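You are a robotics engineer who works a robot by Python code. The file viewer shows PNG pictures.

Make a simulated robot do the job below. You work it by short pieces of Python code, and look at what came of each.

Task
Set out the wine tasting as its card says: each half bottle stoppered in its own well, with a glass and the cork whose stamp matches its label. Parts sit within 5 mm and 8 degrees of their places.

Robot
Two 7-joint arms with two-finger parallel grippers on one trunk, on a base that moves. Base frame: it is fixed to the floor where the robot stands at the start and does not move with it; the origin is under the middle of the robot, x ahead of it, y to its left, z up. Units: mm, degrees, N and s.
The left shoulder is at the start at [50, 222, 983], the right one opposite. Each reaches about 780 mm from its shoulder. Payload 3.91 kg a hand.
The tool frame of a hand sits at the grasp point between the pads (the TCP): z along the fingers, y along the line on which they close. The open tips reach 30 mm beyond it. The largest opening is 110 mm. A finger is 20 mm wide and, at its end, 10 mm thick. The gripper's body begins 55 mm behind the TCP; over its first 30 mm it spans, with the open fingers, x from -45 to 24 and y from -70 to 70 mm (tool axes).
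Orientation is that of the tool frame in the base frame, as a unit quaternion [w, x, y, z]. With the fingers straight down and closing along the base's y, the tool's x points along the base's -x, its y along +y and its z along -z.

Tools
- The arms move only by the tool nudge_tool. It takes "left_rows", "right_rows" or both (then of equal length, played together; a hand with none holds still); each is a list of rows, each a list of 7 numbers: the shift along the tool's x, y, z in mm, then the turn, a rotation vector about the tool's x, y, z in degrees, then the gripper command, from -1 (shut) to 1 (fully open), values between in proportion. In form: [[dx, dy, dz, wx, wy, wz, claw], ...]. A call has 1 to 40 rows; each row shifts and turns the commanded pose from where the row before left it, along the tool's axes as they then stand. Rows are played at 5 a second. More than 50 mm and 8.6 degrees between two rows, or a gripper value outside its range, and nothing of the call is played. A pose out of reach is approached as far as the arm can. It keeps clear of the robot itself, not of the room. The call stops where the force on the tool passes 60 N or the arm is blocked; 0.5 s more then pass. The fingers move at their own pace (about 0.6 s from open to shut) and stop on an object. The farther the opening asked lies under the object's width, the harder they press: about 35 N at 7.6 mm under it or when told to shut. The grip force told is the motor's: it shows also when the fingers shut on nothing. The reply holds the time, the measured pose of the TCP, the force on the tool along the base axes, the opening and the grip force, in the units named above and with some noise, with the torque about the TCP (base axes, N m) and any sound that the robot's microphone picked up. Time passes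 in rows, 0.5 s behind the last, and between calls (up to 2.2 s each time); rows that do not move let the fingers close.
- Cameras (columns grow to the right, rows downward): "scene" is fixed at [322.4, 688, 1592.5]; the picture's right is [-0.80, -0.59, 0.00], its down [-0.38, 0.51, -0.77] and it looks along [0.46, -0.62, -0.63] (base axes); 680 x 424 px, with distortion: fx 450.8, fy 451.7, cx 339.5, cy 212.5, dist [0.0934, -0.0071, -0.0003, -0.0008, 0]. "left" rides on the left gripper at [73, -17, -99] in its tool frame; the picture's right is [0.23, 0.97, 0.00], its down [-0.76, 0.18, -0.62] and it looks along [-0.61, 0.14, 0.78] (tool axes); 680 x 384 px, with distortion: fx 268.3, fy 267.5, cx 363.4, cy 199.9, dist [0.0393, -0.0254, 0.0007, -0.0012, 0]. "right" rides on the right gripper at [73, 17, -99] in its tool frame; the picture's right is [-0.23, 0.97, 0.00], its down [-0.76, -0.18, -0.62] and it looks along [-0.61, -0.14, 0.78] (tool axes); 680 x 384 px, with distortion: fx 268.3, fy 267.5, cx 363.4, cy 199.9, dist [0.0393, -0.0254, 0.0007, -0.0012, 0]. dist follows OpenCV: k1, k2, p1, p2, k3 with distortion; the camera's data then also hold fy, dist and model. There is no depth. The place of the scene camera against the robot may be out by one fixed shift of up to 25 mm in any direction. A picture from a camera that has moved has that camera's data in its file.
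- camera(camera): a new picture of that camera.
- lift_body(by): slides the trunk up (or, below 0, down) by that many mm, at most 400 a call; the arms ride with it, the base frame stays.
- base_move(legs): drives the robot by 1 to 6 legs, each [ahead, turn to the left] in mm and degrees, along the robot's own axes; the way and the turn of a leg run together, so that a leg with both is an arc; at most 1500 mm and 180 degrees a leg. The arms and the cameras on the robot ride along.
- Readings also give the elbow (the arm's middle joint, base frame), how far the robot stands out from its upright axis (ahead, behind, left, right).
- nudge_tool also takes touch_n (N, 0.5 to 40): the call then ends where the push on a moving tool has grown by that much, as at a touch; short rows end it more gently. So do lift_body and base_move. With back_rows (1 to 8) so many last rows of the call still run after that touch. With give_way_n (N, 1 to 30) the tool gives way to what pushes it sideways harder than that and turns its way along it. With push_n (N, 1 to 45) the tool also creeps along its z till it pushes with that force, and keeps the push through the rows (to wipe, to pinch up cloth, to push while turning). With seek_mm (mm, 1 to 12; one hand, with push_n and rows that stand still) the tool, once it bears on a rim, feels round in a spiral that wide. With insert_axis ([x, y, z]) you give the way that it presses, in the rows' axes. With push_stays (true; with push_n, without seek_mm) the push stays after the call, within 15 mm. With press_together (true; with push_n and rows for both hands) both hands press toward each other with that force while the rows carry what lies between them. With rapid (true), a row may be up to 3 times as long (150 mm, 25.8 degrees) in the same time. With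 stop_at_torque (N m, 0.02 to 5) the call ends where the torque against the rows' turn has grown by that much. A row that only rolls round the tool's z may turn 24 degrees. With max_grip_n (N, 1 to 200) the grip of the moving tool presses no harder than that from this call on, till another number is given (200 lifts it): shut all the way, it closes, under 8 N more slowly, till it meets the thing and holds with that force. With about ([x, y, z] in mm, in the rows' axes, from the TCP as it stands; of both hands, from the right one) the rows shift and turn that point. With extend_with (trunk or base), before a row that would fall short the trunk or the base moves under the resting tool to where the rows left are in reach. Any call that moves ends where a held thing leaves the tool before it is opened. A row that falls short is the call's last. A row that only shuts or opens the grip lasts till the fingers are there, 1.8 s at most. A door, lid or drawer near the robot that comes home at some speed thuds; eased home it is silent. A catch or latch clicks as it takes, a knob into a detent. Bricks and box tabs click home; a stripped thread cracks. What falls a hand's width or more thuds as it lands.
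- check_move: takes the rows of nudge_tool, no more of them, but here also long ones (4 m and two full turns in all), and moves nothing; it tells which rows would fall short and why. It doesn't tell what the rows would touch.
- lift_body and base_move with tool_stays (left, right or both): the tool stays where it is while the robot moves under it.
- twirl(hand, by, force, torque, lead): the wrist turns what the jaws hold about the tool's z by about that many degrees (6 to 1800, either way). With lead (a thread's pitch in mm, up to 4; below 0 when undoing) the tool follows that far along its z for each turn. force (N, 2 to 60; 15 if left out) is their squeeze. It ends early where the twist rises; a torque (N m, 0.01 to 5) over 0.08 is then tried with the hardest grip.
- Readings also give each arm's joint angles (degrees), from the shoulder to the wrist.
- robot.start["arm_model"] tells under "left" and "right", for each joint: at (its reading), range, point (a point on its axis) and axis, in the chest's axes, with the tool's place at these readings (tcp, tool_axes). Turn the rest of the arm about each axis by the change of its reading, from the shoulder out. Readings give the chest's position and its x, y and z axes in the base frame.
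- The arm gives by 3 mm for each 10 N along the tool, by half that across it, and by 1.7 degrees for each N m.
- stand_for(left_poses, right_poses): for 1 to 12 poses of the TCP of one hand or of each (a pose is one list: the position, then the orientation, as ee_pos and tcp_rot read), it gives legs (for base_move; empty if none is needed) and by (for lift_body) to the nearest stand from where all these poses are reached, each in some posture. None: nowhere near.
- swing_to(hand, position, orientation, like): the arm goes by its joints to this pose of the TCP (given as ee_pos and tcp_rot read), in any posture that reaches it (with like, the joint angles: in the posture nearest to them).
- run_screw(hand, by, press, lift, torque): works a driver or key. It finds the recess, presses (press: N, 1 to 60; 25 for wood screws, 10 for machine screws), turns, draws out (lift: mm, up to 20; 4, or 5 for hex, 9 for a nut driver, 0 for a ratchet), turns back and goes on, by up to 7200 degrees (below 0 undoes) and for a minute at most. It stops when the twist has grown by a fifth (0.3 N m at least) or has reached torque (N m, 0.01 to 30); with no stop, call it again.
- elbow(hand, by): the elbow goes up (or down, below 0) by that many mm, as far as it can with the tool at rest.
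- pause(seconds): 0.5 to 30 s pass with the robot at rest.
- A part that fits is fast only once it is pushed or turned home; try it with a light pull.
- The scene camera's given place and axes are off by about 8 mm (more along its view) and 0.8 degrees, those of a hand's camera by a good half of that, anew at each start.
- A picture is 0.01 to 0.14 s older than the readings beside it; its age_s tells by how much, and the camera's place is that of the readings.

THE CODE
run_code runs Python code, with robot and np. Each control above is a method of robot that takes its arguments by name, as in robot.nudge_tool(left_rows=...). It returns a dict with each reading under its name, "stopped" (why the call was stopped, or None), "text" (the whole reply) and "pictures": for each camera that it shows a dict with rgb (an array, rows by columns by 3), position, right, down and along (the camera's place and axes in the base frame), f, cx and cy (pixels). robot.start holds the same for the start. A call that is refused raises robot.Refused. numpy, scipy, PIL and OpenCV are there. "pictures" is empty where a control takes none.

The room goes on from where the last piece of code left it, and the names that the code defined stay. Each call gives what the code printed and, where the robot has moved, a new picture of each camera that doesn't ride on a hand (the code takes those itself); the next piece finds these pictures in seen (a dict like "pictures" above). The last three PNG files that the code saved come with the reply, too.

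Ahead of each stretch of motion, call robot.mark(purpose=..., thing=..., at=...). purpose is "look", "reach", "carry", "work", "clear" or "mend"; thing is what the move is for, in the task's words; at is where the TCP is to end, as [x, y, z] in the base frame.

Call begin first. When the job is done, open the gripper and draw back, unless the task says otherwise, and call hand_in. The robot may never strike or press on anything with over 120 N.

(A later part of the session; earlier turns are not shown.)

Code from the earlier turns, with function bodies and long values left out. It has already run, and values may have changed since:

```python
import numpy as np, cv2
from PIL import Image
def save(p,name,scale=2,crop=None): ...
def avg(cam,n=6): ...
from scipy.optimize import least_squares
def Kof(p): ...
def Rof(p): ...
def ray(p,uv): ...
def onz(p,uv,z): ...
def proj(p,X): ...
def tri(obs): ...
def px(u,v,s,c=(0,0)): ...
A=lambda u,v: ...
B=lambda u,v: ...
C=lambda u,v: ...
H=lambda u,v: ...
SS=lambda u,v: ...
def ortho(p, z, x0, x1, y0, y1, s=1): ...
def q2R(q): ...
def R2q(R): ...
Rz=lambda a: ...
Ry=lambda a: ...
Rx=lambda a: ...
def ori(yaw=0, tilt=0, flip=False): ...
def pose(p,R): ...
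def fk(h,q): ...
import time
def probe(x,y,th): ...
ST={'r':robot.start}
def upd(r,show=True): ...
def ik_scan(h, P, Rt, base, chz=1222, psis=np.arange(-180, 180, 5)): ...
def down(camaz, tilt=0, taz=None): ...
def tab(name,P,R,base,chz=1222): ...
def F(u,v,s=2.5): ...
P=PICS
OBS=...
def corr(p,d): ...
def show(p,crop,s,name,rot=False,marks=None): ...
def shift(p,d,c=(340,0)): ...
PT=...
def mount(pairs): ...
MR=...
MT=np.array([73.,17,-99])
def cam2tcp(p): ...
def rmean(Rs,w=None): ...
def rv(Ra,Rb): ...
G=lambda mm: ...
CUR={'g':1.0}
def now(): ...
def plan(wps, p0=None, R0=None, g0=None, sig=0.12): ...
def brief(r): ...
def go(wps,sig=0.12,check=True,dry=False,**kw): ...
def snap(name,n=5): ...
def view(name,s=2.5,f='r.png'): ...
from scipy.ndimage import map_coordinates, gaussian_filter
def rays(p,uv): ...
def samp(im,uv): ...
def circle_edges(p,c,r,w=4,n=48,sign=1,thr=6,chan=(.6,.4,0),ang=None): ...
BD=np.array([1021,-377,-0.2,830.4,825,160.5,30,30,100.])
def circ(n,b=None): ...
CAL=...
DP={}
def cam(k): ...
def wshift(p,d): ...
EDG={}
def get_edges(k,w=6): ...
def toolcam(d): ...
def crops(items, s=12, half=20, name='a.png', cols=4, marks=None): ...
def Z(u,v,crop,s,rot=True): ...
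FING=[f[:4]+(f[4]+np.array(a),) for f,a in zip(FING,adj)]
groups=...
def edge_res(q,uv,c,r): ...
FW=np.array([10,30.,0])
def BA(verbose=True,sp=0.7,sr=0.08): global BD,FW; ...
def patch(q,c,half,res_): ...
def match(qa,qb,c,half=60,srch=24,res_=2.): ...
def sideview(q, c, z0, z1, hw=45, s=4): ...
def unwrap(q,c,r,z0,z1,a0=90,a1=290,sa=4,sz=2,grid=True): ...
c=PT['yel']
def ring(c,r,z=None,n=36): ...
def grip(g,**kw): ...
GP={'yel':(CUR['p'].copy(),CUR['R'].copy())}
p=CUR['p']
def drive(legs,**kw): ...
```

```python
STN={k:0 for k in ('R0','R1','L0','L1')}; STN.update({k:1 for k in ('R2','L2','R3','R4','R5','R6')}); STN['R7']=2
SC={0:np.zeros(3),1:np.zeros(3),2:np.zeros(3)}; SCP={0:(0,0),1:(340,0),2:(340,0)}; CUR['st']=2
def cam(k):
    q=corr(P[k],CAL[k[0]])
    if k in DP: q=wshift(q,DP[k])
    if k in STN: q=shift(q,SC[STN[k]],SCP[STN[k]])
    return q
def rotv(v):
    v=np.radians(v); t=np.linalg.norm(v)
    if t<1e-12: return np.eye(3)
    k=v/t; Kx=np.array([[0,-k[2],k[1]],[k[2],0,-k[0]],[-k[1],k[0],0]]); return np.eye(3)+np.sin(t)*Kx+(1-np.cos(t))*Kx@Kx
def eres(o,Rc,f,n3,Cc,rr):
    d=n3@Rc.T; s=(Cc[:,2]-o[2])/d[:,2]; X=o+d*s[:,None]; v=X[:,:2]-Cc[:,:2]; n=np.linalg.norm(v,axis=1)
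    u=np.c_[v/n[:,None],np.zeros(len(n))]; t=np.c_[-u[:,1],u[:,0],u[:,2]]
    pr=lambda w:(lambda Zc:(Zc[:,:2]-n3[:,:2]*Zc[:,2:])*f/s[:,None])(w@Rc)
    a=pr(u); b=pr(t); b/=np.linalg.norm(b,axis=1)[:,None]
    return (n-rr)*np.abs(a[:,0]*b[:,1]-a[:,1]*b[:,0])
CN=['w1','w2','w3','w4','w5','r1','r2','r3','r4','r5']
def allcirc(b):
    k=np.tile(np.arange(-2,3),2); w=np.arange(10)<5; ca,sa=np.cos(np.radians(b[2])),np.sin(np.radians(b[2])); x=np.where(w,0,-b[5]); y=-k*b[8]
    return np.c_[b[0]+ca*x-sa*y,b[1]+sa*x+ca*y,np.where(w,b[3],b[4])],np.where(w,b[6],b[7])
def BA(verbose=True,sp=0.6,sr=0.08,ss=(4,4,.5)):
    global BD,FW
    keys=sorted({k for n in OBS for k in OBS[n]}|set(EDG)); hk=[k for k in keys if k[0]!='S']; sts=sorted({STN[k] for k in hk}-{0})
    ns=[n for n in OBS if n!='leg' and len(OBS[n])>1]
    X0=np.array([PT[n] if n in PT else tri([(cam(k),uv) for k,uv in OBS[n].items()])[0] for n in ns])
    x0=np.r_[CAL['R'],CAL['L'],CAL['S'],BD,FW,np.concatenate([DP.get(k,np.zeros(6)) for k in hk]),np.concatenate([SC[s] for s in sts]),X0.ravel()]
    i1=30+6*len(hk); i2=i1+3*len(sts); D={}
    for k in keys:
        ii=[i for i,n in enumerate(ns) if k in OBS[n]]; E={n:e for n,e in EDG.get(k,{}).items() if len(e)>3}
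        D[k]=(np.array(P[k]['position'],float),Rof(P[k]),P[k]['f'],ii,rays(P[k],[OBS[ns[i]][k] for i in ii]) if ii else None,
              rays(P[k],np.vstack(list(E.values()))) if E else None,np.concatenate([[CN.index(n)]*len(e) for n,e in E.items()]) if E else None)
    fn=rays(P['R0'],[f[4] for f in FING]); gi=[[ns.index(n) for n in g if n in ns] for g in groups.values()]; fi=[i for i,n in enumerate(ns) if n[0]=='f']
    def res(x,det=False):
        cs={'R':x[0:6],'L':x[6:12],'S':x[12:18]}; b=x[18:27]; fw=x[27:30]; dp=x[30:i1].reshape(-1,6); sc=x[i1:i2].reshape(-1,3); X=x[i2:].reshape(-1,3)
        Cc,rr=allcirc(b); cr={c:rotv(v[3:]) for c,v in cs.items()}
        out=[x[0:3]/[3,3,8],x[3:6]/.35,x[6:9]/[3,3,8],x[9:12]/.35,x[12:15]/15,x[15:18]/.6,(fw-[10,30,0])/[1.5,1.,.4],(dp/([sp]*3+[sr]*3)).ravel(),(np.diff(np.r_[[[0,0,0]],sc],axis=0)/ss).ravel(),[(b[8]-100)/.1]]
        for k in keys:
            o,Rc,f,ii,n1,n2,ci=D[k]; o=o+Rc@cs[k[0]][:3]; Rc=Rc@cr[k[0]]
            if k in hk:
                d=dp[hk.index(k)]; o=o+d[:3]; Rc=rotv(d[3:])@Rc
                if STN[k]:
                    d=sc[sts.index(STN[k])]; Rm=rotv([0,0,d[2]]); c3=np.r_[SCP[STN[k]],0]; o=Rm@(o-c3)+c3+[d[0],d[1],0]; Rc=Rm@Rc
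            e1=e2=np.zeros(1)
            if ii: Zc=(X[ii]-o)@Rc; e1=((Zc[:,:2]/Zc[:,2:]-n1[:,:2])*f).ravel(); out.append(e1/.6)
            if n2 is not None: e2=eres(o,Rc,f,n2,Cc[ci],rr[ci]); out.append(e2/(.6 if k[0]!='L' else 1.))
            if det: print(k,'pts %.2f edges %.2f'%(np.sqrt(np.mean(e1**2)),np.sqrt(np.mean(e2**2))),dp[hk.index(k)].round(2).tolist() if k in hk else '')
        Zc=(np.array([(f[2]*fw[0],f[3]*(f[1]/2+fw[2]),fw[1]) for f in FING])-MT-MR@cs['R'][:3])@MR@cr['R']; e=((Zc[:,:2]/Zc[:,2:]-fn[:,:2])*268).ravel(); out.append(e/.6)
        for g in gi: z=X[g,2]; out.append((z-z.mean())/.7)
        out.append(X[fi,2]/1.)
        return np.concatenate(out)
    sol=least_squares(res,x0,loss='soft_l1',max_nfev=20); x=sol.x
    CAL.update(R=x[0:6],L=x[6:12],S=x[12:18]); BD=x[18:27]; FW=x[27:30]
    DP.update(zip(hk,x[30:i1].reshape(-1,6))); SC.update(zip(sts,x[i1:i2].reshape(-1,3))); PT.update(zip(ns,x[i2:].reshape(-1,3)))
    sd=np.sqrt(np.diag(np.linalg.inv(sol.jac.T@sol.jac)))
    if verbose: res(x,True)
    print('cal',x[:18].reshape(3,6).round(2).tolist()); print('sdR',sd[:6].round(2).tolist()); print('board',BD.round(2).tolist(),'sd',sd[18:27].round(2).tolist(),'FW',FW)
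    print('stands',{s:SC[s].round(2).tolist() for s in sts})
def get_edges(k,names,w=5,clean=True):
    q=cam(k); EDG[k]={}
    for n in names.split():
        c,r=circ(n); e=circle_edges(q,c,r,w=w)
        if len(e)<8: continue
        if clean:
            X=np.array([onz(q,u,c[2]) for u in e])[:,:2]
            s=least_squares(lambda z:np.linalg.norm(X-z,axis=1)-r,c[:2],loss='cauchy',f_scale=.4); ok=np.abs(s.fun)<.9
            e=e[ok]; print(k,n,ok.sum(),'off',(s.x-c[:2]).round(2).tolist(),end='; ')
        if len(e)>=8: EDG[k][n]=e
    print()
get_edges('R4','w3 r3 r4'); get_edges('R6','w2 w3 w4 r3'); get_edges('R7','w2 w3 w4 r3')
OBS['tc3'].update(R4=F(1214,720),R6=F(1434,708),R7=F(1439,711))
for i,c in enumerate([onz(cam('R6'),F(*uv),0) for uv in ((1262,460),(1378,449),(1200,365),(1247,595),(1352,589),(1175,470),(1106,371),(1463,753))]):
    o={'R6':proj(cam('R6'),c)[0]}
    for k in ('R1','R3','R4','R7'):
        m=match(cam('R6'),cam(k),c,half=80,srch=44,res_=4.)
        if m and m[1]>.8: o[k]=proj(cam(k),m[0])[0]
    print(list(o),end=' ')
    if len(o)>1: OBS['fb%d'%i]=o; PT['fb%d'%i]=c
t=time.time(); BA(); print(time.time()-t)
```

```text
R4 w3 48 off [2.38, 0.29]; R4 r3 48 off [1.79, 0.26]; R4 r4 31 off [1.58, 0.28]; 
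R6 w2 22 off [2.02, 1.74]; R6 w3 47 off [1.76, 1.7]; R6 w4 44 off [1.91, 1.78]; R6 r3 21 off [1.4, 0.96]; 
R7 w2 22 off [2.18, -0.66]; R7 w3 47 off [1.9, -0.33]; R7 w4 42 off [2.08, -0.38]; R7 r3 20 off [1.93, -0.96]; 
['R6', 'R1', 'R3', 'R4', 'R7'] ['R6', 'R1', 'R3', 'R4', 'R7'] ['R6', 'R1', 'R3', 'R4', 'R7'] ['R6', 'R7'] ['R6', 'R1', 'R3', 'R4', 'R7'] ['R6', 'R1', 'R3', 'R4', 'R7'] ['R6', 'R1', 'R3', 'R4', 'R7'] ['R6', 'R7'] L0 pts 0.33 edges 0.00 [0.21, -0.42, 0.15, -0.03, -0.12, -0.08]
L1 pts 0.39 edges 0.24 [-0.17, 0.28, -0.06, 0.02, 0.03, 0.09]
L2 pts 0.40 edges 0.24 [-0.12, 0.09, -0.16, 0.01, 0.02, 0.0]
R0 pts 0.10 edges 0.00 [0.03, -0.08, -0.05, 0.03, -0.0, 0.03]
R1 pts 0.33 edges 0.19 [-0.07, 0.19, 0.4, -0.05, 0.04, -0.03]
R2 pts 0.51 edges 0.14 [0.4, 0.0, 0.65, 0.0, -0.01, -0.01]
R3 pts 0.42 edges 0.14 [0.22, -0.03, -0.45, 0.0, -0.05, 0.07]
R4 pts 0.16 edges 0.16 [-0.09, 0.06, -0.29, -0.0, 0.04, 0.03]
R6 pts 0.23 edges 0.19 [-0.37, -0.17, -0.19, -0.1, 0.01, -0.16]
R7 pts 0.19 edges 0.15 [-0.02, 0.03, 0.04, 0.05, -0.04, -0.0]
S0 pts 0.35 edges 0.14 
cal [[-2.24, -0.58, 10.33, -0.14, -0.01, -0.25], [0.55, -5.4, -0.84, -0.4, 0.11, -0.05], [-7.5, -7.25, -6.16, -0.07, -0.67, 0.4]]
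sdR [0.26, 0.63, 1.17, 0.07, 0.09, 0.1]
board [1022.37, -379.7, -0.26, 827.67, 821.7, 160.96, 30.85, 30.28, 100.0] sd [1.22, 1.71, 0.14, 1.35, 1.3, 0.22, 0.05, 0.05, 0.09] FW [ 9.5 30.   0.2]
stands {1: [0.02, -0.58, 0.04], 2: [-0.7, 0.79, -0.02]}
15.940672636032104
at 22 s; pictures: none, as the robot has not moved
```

```python
print(PT['yel'],GP['yel'][0])
def tcp_true(k):
    q=cam(k); tc=toolcam(CAL['R']); Rt=Rof(q)@Rof(tc).T; return q['position']-Rt@tc['position'],Rt
for k in ('R4','R7'): print(k,tcp_true(k)[0],P[k]['tcp'][0],rv(P[k]['tcp'][1],tcp_true(k)[1]).round(2).tolist())
c=PT['yel']
# band and mouth circles from the standing bottle
def fitc(q,uv,c0,free):
    def f(x):
        c=np.array(c0,float); c[free]=x; return edge_res(q,uv,c[:3],c[3])
    s=least_squares(f,np.array(c0,float)[free],loss='soft_l1',f_scale=.4); c=np.array(c0,float); c[free]=s.x; return c,np.sqrt(np.mean(s.fun**2))
im=np.hstack([cv2.resize(P[k]['rgb'][30:250,315:420][::-1,::-1],None,fx=5,fy=5,interpolation=cv2.INTER_CUBIC) for k in ('R4','R5','R7')])
Image.fromarray(im).save('a.png')
```

```text
[ 705.4 -518.1 1023.3] [ 705.  -518.2 1011.5]
R4 [ 705.1 -518.4 1011. ] [ 704.9 -518.1 1011.3] [0.02, 0.03, -0.07]
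R7 [ 863.9 -445.5 1074.9] [ 864.7 -446.1 1074.9] [-0.06, 0.0, 0.03]
at 22 s; pictures: a.png
```

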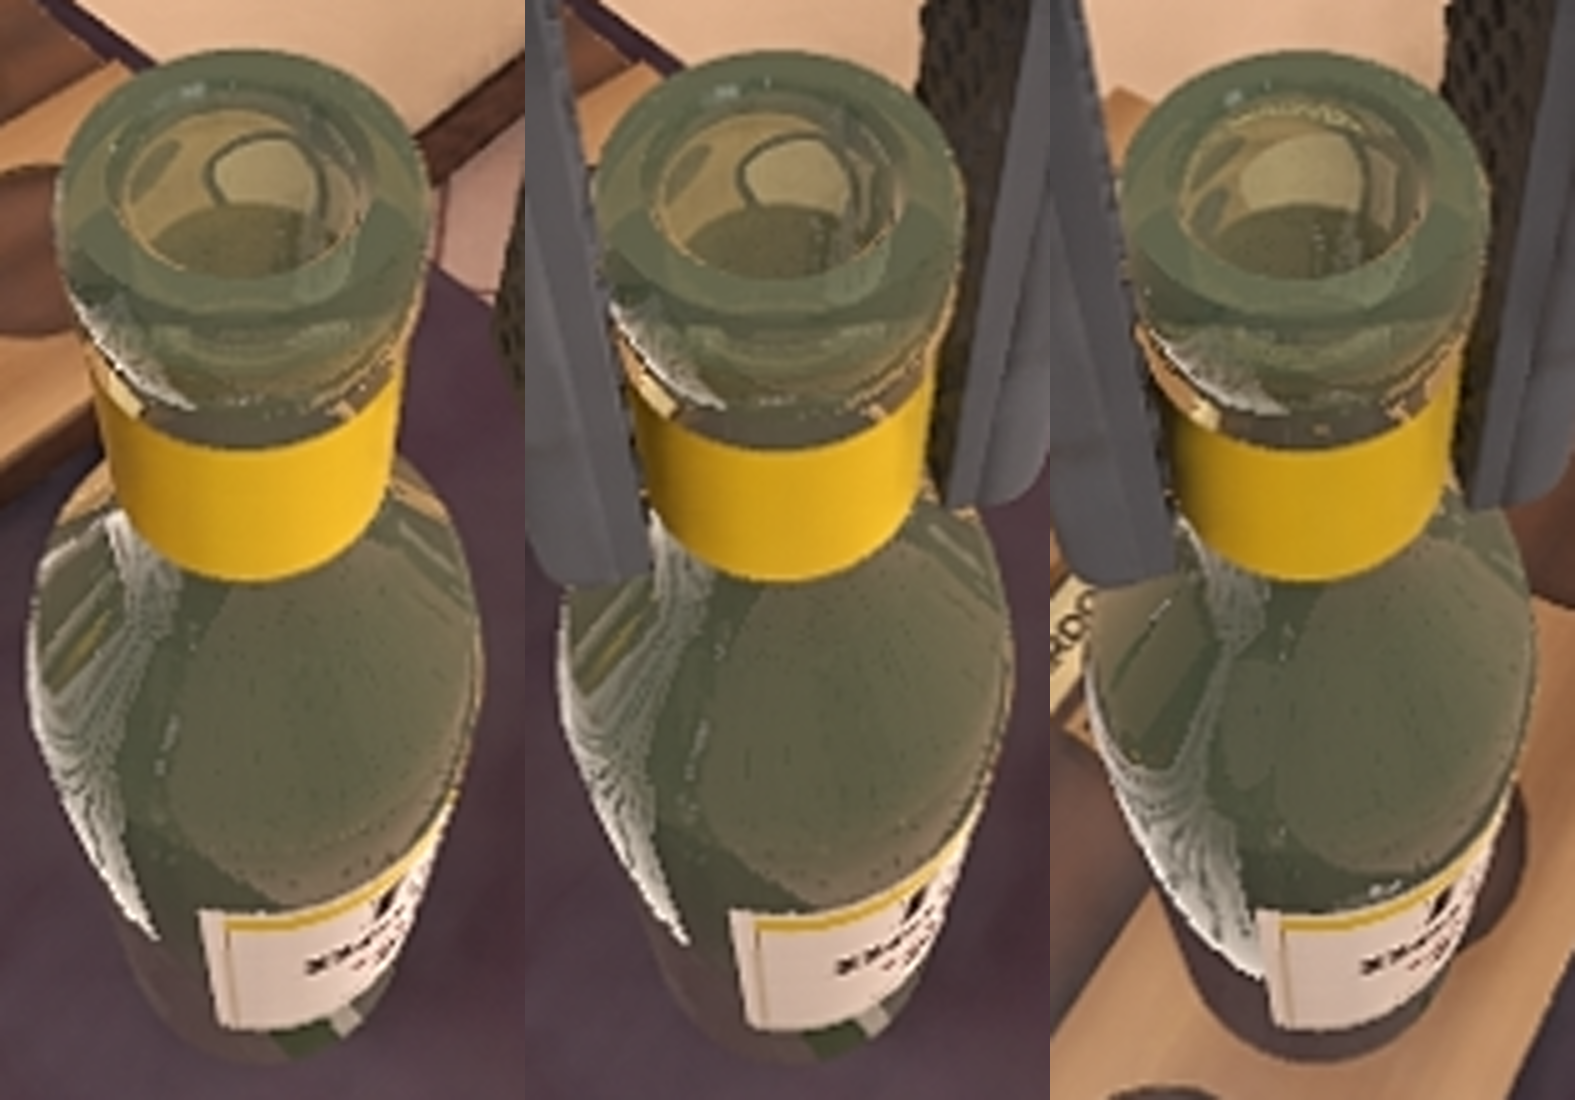

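```python
def toread(X,st=None):
    # world -> reading frame of the present stand
    st=CUR['st'] if st is None else st; d=SC[st]; c3=np.r_[SCP[st],0]
    return Rz(-d[2])@(np.array(X,float)-c3-[d[0],d[1],0])+c3
_snap=snap
def snap(name,n=5):
    STN[name]=CUR['st']; return _snap(name,n)
w=toread(circ('w3')[0]); print(w)
robot.mark(purpose='carry',thing='half bottle with the yellow band',at=[w[0],w[1],1027])
go([((w[0],w[1],1068),down(134.8),None,130),((w[0],w[1],1045),None,None,50)],sig=.16)
snap('R8'); view('R8')
q=cam('R8'); T,Rt=tcp_true('R8')
show(P['R8'],(325,15,415,110),10,'c.png',True,proj(q,ring(*circ('w3'),n=72)))
```

```text
[1023.2 -380.2  827.7]
t 25.8 stop: None | pos [1023.1, -378.7, 1045.6] F [0.5, 0.2, -5.1] T [0.02, 0.01, 0.02] gap 27.6 35.4
   q [52.1, 81.0, -34.3, 43.3, -107.0, 98.1, -138.3] elbow [739.3, -340.8, 1202.5] base [339.7, -2.4, 38.1] chest [337.8, -0.6, 1223.8]
   > right joints allow a turn about the tool's z of: [310.0, -30.0]
   err [-0.5  1.6  0.7] [-0.28, 0.01, 0.2]
at 26 s; pictures: scene, r.png, c.png
```

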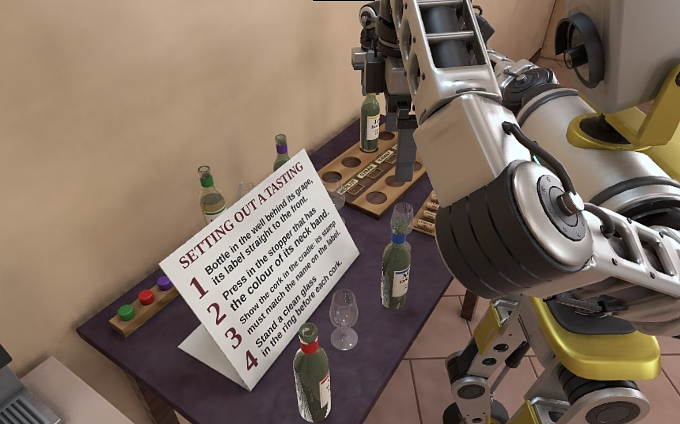

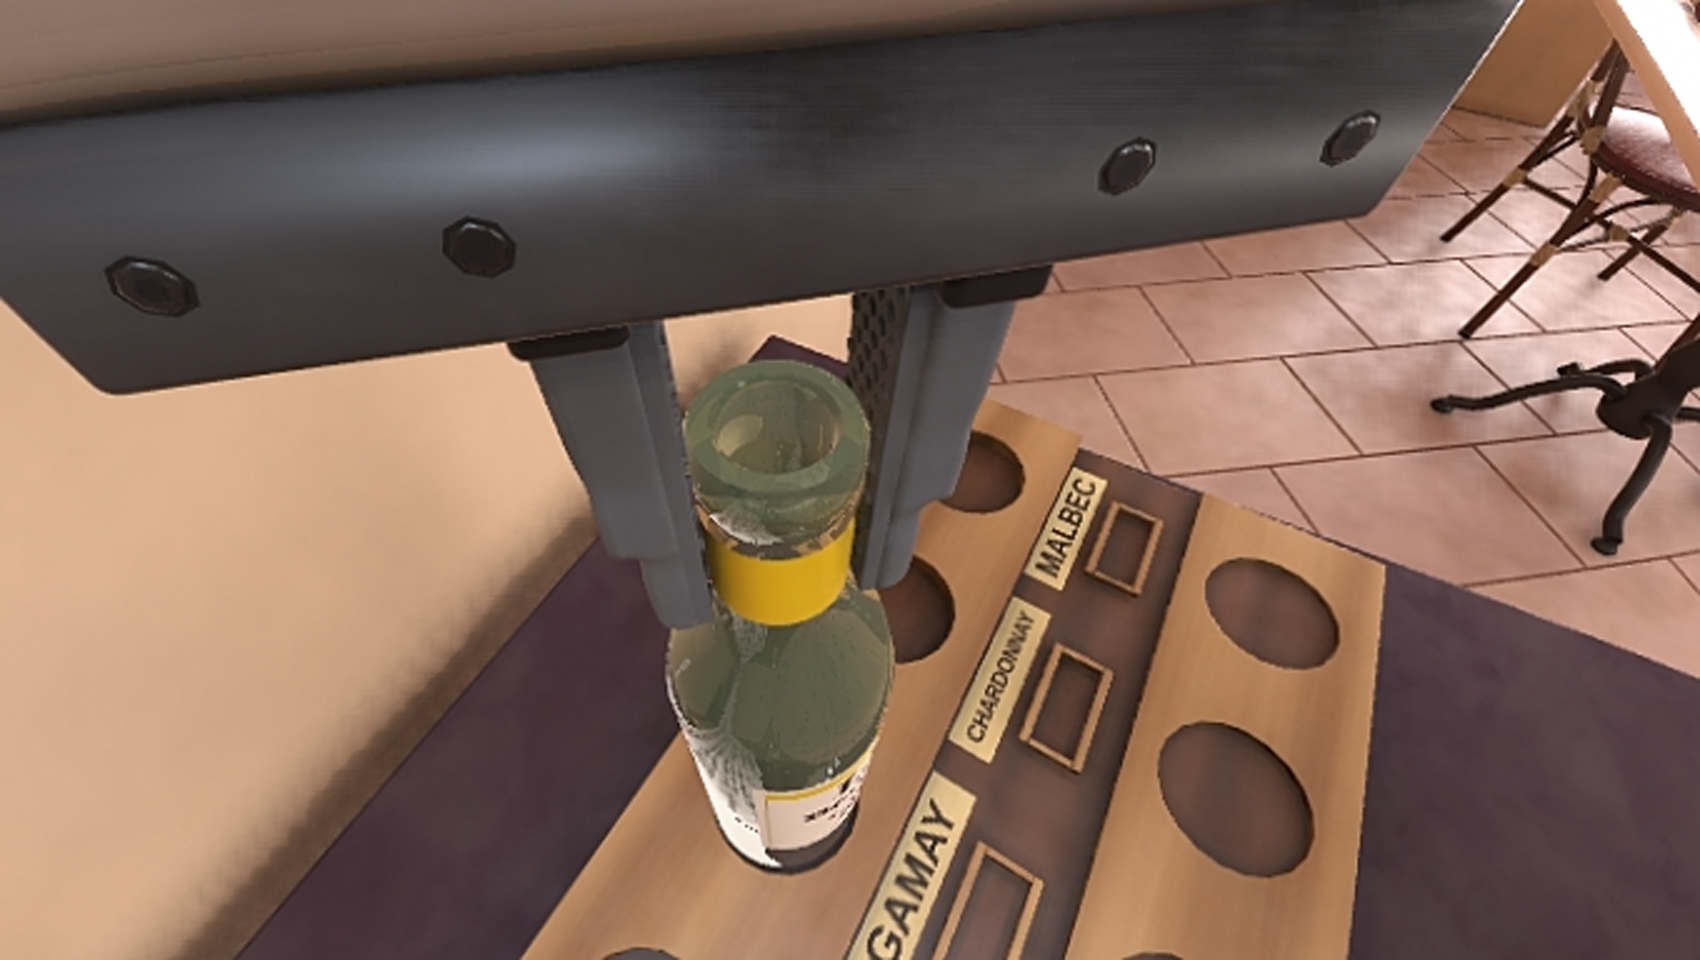

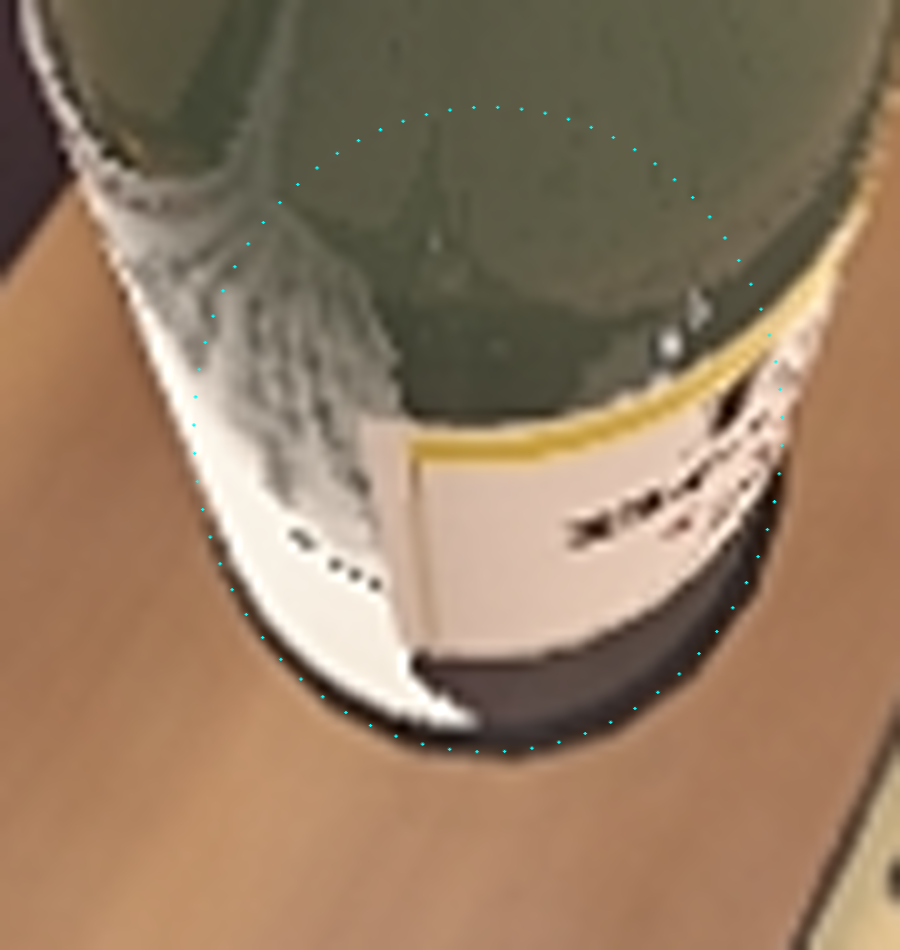

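```python
def locate(k,names,sp=1.,sr=.15,w=5):
    DP.pop(k,None); get_edges(k,names,w=w); q0=corr(P[k],CAL['R']); st=STN[k]
    def mk(d): return shift(wshift(q0,d),SC[st],SCP[st])
    f=lambda d:np.concatenate([d/([sp]*3+[sr]*3)]+[edge_res(mk(d),e,*circ(n))/.6 for n,e in EDG[k].items()])
    s=least_squares(f,np.zeros(6),loss='soft_l1'); DP[k]=s.x; print('   dp',s.x.round(2).tolist(),'rms %.2f'%(np.sqrt(np.mean(s.fun[6:]**2))*.6))
    return tcp_true(k)
def heel(k,T,Rt,L_=210,r=28.8,sign=1):
    q=cam(k); c=T+Rt@[0,0,L_]; az=np.arctan2(*(q['position']-c)[[1,0]])
    e=circle_edges(q,c+[0,0,3],r,w=3,sign=sign,ang=az+np.radians(np.arange(-62,63,4))); cc,rms=fitc(q,e,np.r_[c+[0,0,3],r],[0,1])
    return Rt.T@(cc[:3]-T),rms,len(e)
print('heel in tool',heel('R7',*tcp_true('R7')))
T,Rt=locate('R8','r4 r5 w4 w5 w3',w=3)
b=T+Rt@[0,0,210]; print('T',T,'heel',b,'well',circ('w3')[0],'z axis',Rt[:,2].round(4).tolist())
```

```text
heel in tool (array([  0.7,  -0.4, 207. ]), np.float64(0.45086023726602603), 32)
R8 r4 48 off [-0.8, -0.28]; R8 r5 48 off [-0.8, -0.42]; R8 w4 21 off [-0.78, -0.04]; R8 w5 28 off [-0.65, -0.25]; R8 w3 20 off [-0.71, 0.42]; 
   dp [0.71, -0.47, -0.26, 0.05, -0.04, -0.08] rms 0.18
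T [1022.8 -379.4 1045.1] heel [1023.3 -378.8  835.1] well [1022.4 -379.7  827.7] z axis [0.0023, 0.0027, -1.0]
at 26 s; pictures: none, as the robot has not moved
```

```python
p=CUR['p']+[-.3,-1.0,0]
robot.mark(purpose='carry',thing='half bottle with the yellow band',at=[p[0],p[1],1027])
r=go([((p[0],p[1],1042),None,None,20),((p[0],p[1],1022),None,None,16)],touch_n=5)
snap('R9'); T,Rt=locate('R9','r4 r5 w4 w5',w=3); print(T)
show(P['R9'],(325,15,415,110),10,'c.png',True,proj(cam('R9'),ring(*circ('w3'),n=72)))
```

```text
t 28.0 stop: stopped in row 8 (right hand): the force on the tool changed by as much as was asked; the commanded pose now lies on the row's line, as far along as the tool got | pos [1022.3, -380.8, 1032.0] F [-0.5, 0.2, -5.1] T [-0.01, -0.05, -0.04] gap 27.6 35.2
   q [49.3, 81.1, -34.7, 43.0, -104.9, 95.6, -138.3] elbow [738.8, -342.0, 1196.6] base [339.7, -2.4, 38.1] chest [337.6, -0.5, 1223.7]
   > right joints allow a turn about the tool's z of: [310.0, -30.0]
   > stopped in row 8 (right hand): the force on the tool changed by as much as was asked; the commanded pose now lies on the row's line, as far along as the tool got
   err [-0.4  0.1  9.8] [-0.12, -0.08, 0.1]
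R9 r4 48 off [-0.91, 0.62]; R9 r5 48 off [-1.07, 0.66]; R9 w4 22 off [-0.93, 0.48]; R9 w5 26 off [-1.13, 0.32]; 
   dp [0.54, -0.44, -0.01, -0.01, -0.02, 0.09] rms 0.15
[1022.1 -380.2 1031.8]
at 28 s; pictures: scene, c.png
```

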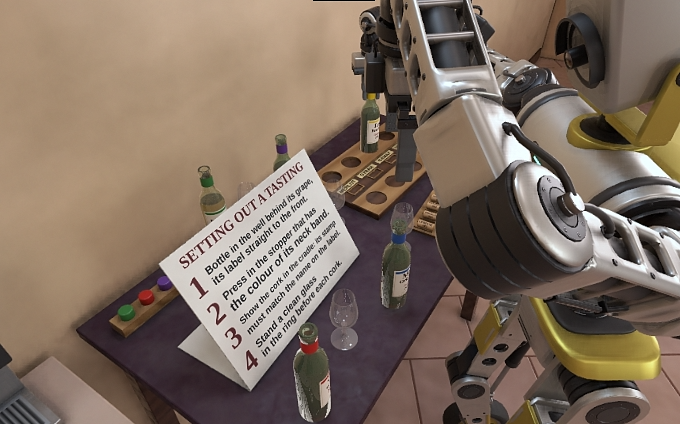

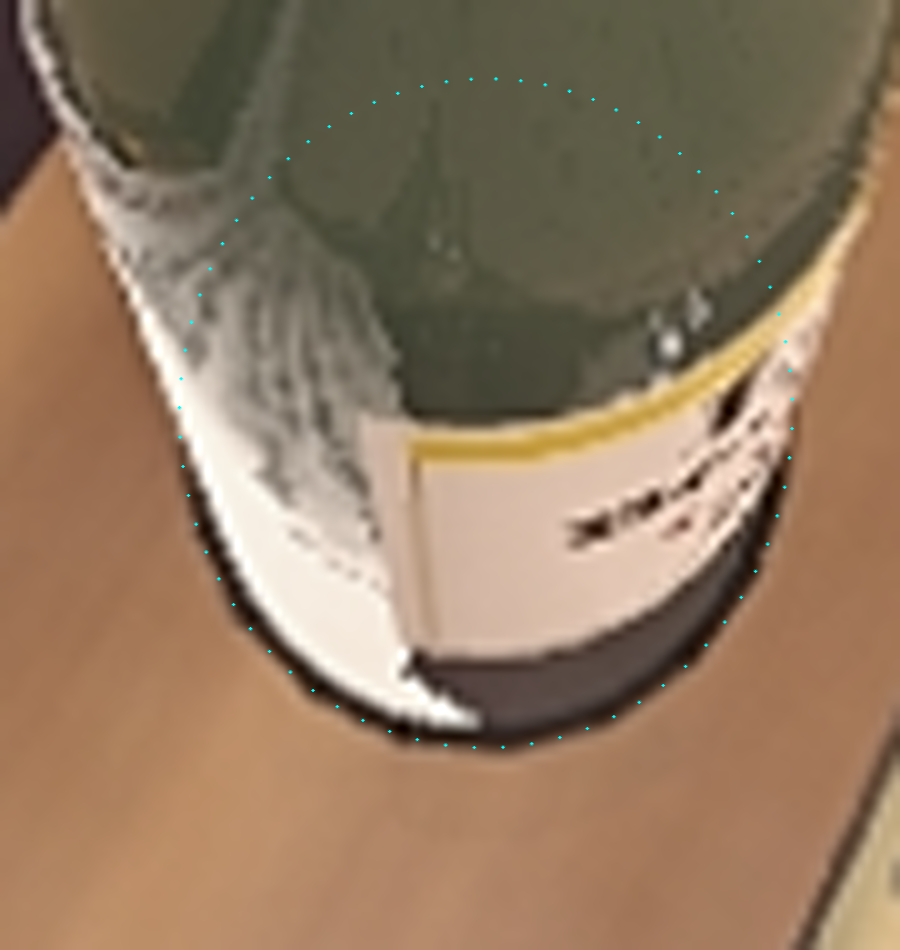

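```python
def height(ka,kb,c,zs,half=14):
    out=[]
    for z in zs:
        a=patch(cam(ka),(c[0],c[1],z),half,.5); b=patch(cam(kb),(c[0],c[1],z),half,.5)
        if a is None or b is None: return None
        hp=lambda u:gaussian_filter(u,1.5)-gaussian_filter(u,12); a=hp(a);b=hp(b)
        out.append(np.corrcoef(a.ravel(),b.ravel())[0,1])
    return float(zs[int(np.argmax(out))]),round(max(out),2)
print(onz(cam('R8'),F(915,880),818),onz(cam('R8'),F(1000,680),818),onz(cam('R8'),F(1067,708),820))
for ka,kb,c in (('R4','R8',(958,-380)),('R4','R7',(958,-380)),('R2','R8',(958,-480)),('R3','R8',(958,-580)),('R7','R8',(958,-385))): print(ka,kb,height(ka,kb,c,np.arange(808,830,.25)))
Image.fromarray(np.hstack([ortho(cam(k),819,820,1070,-530,-320,4) for k in ('R7','R9')])).save('o.png')
```

```text
[ 961.7 -380.2  818. ] [ 961.5 -475.5  818. ] [ 931.  -478.3  820. ]
R4 R8 (818.25, np.float64(0.73))
R4 R7 (818.75, np.float64(0.77))
R2 R8 (818.75, np.float64(0.8))
R3 R8 (818.5, np.float64(0.74))
R7 R8 (818.5, np.float64(0.94))
at 28 s; pictures: o.png
```

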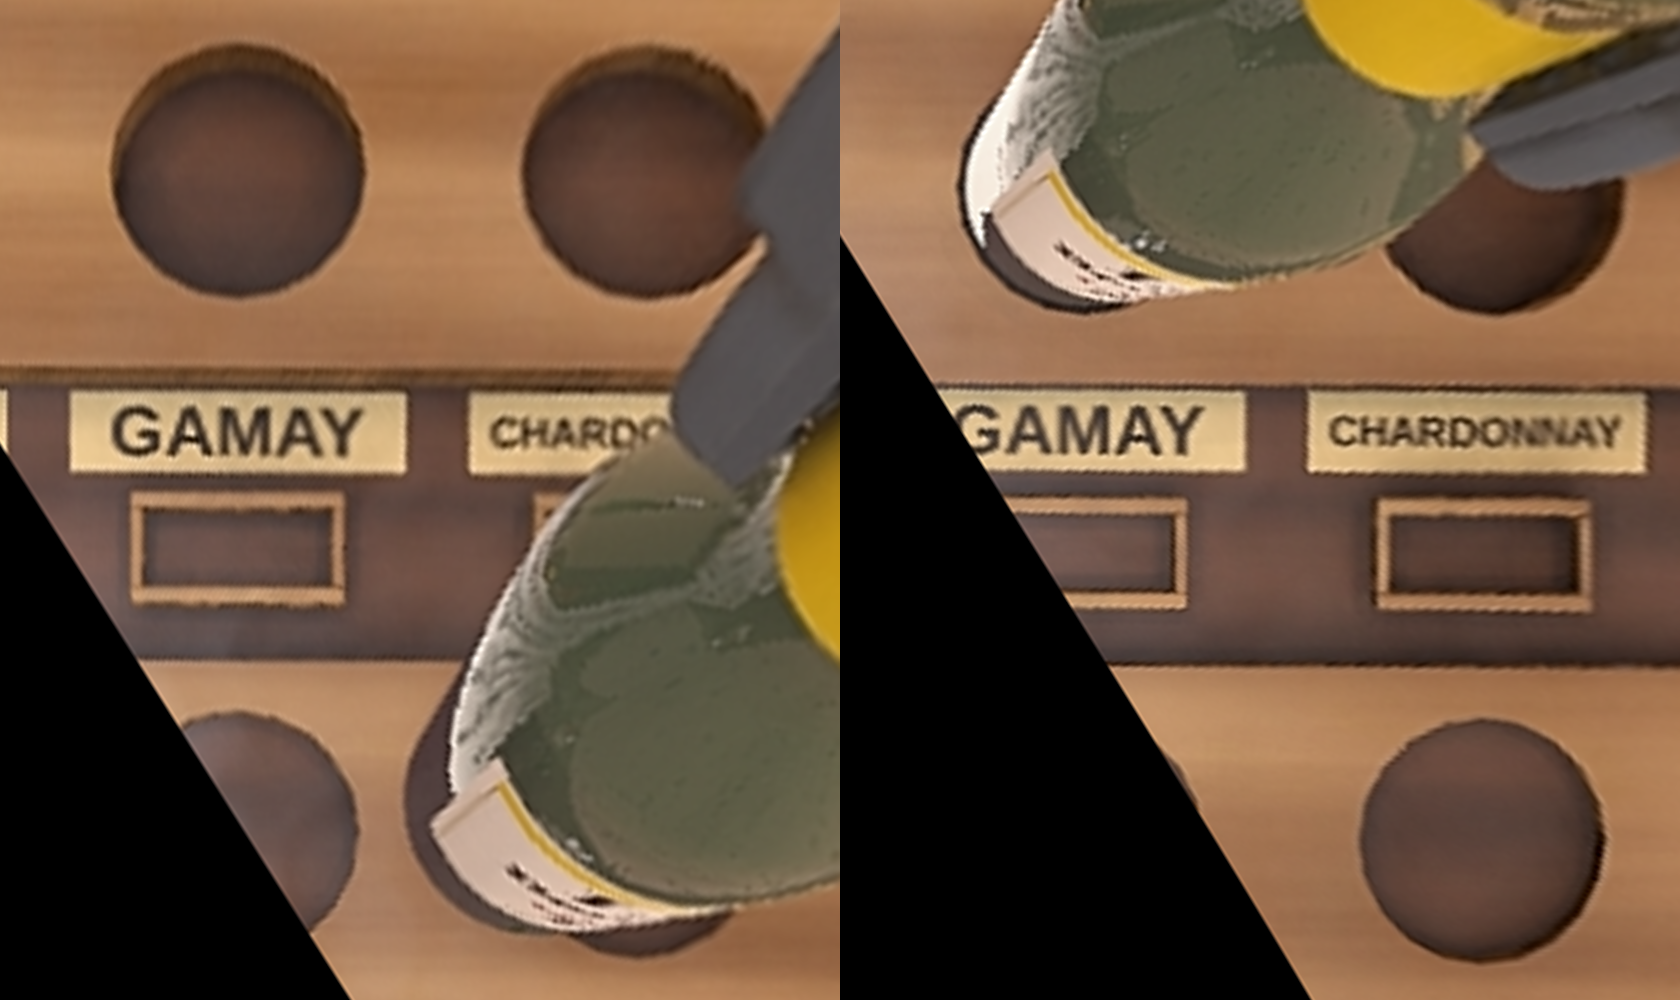

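```python
def rows(rs,**kw):
    r=robot.nudge_tool(right_rows=[[float(v) for v in x] for x in rs],**kw); ST['r']=r; CUR['g']=rs[-1][6]; brief(r); CUR['p'],CUR['R']=now(); return r
r=rows([[0,0,1.5,0,0,0,-1],[0,0,0,0,0,0,-1],[0,0,0,0,0,0,-1]])
print(r['right_mean force'])
if r['right_mean force'][2]>-3:
    robot.mark(purpose='clear',thing='half bottle with the yellow band',at=[1022,-380,1110])
    grip(G(50)); snap('R10'); T,Rt=locate('R10','r4 r5',w=3); view('R10')
```

```text
t 28.6 stop: None | pos [1022.1, -380.4, 1032.1] F [0.3, -0.9, -2.5] T [-0.06, -0.03, 0.01] gap 27.6 35.1
   q [49.0, 81.3, -34.8, 43.4, -104.6, 95.5, -138.1] elbow [733.0, -340.4, 1197.3] base [339.7, -2.4, 38.1] chest [337.6, -0.5, 1223.8]
   > left_mean force: [0.07, 0.19, -0.25]
   > right_mean force: [0.46, -1.08, -2.4]
   > right joints allow a turn about the tool's z of: [310.0, -30.0]
[0.46, -1.08, -2.4]
t 29.7 stop: None | pos [1022.3, -379.6, 1030.6] F [0.2, -0.5, -0.1] T [0.01, -0.01, 0.03] gap 50.0 0.0
   q [48.8, 81.2, -34.8, 43.3, -104.5, 95.2, -138.1] elbow [733.0, -340.4, 1197.3] base [339.7, -2.4, 38.1] chest [337.2, -0.3, 1223.8]
   > left_mean force: [-0.2, -0.05, 0.09]
   > right_mean force: [0.32, -0.08, -0.22]
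   > right joints allow a turn about the tool's z of: [310.0, -30.0]
   d [-0.3  0.6 -1.3] [0.03, 0.0, 0.03]
R10 r4 48 off [-1.79, -0.24]; R10 r5 48 off [-1.92, -0.71]; 
   dp [0.6, -0.45, -0.86, 0.04, -0.1, 0.06] rms 0.14
at 30 s; pictures: scene, r.png
```

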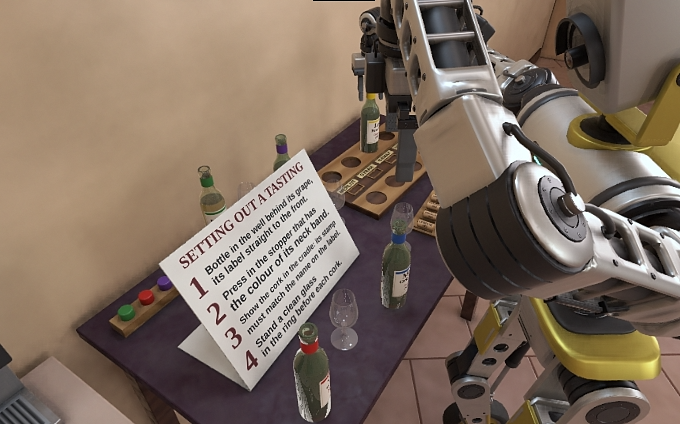

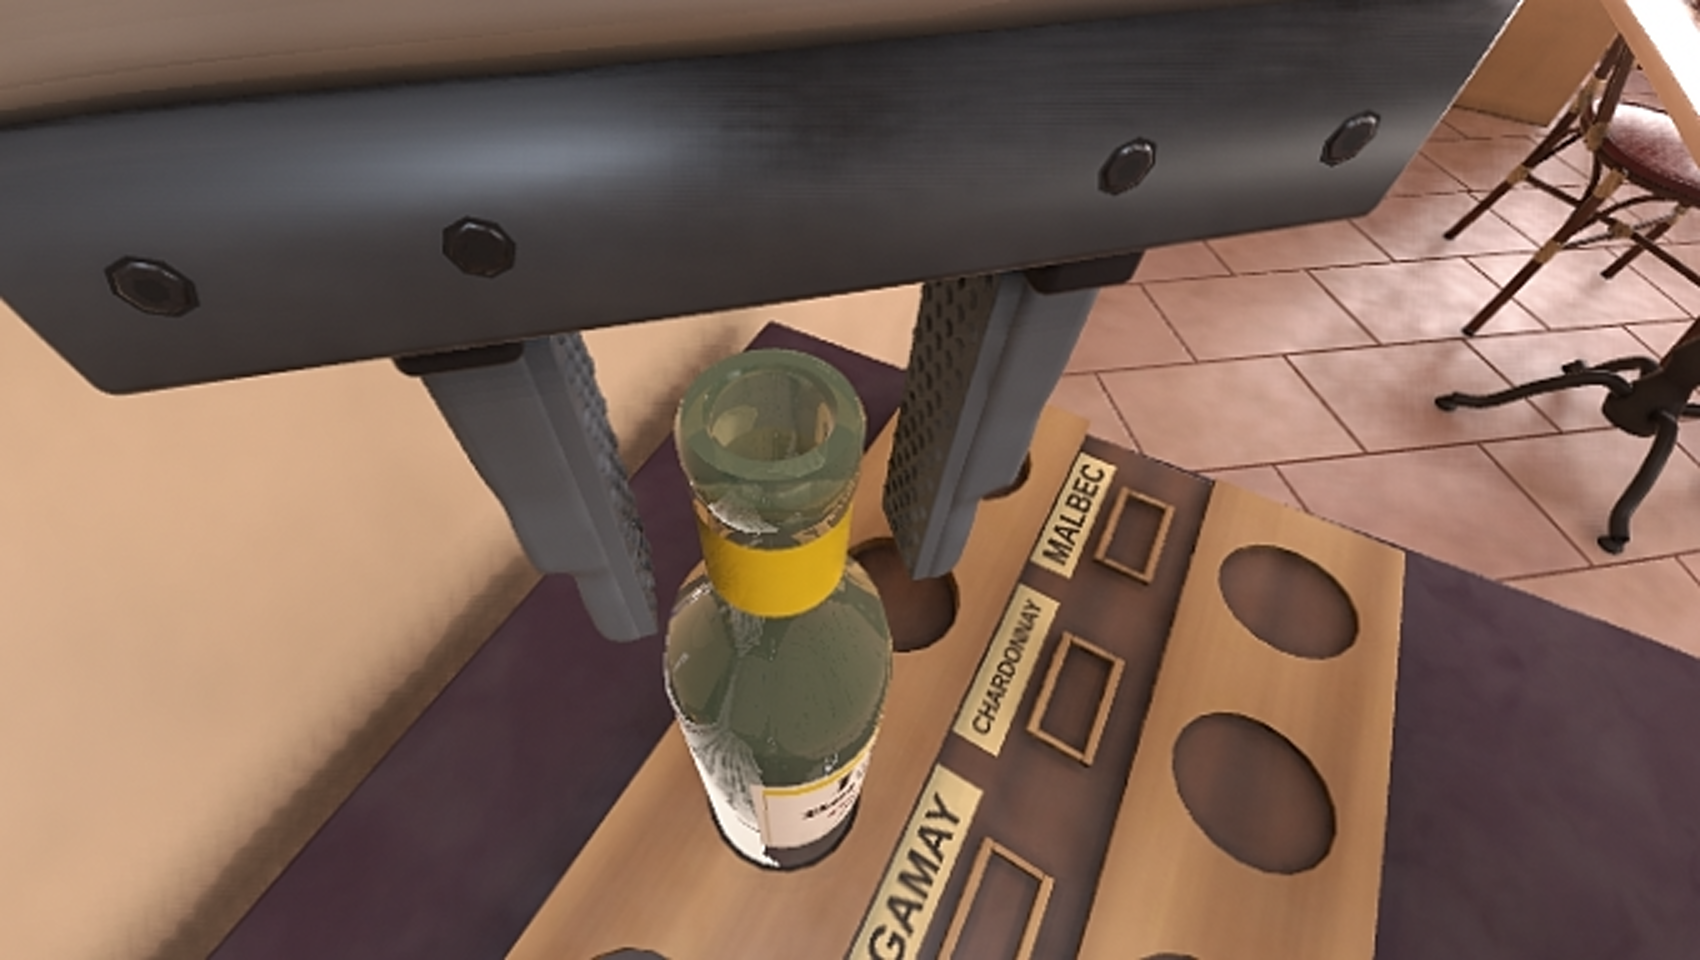

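```python
ZT=798.; 
Image.fromarray(np.hstack([np.vstack([unwrap(cam(k),PT[n],29.1,820,940,90,330,sa=3.5) for k,n in ks]) for ks in ((('L2','pur'),('L2','red'),('S0','red')),(('S0','green'),('R2','green'),('L2','green')))])).save('b.png')
print('g5',tri([(cam('S0'),C(1055,385)),(cam('L2'),F(841,388))]))
print('g3 rim',tri([(cam('R3'),F(666,745)),(cam('R2'),F(920,838)),(cam('R1'),F(812,458))]))
for n,uv in dict(g=C(337,1133),r=C(455,1042),p=C(568,962)).items(): print(n,onz(cam('S0'),uv,ZT+40),onz(cam('S0'),uv,ZT+50))
Image.fromarray(np.hstack([sideview(cam(k),PT[n],770,1000) for k,n in (('R1','g3'),('S0','g3'),('S0','g1'),('R1','g4'),('L1','g2'))])).save('a.png')
```

```text
g5 (array([1082.4,   93.2,  933.5]), [array([0.4, 0.4]), array([-0. ,  0.5])])
g3 rim (array([ 662.3, -425.1,  934.1]), [array([5.3, 2.3]), array([-3.5, -1. ]), array([ 0.8, -1.3])])
g [1067.2  468.6  838. ] [1057.6  471.5  848. ]
r [1070.   420.7  838. ] [1060.2  424.2  848. ]
p [1069.7  373.5  838. ] [1060.   377.6  848. ]
at 30 s; pictures: b.png, a.png
```

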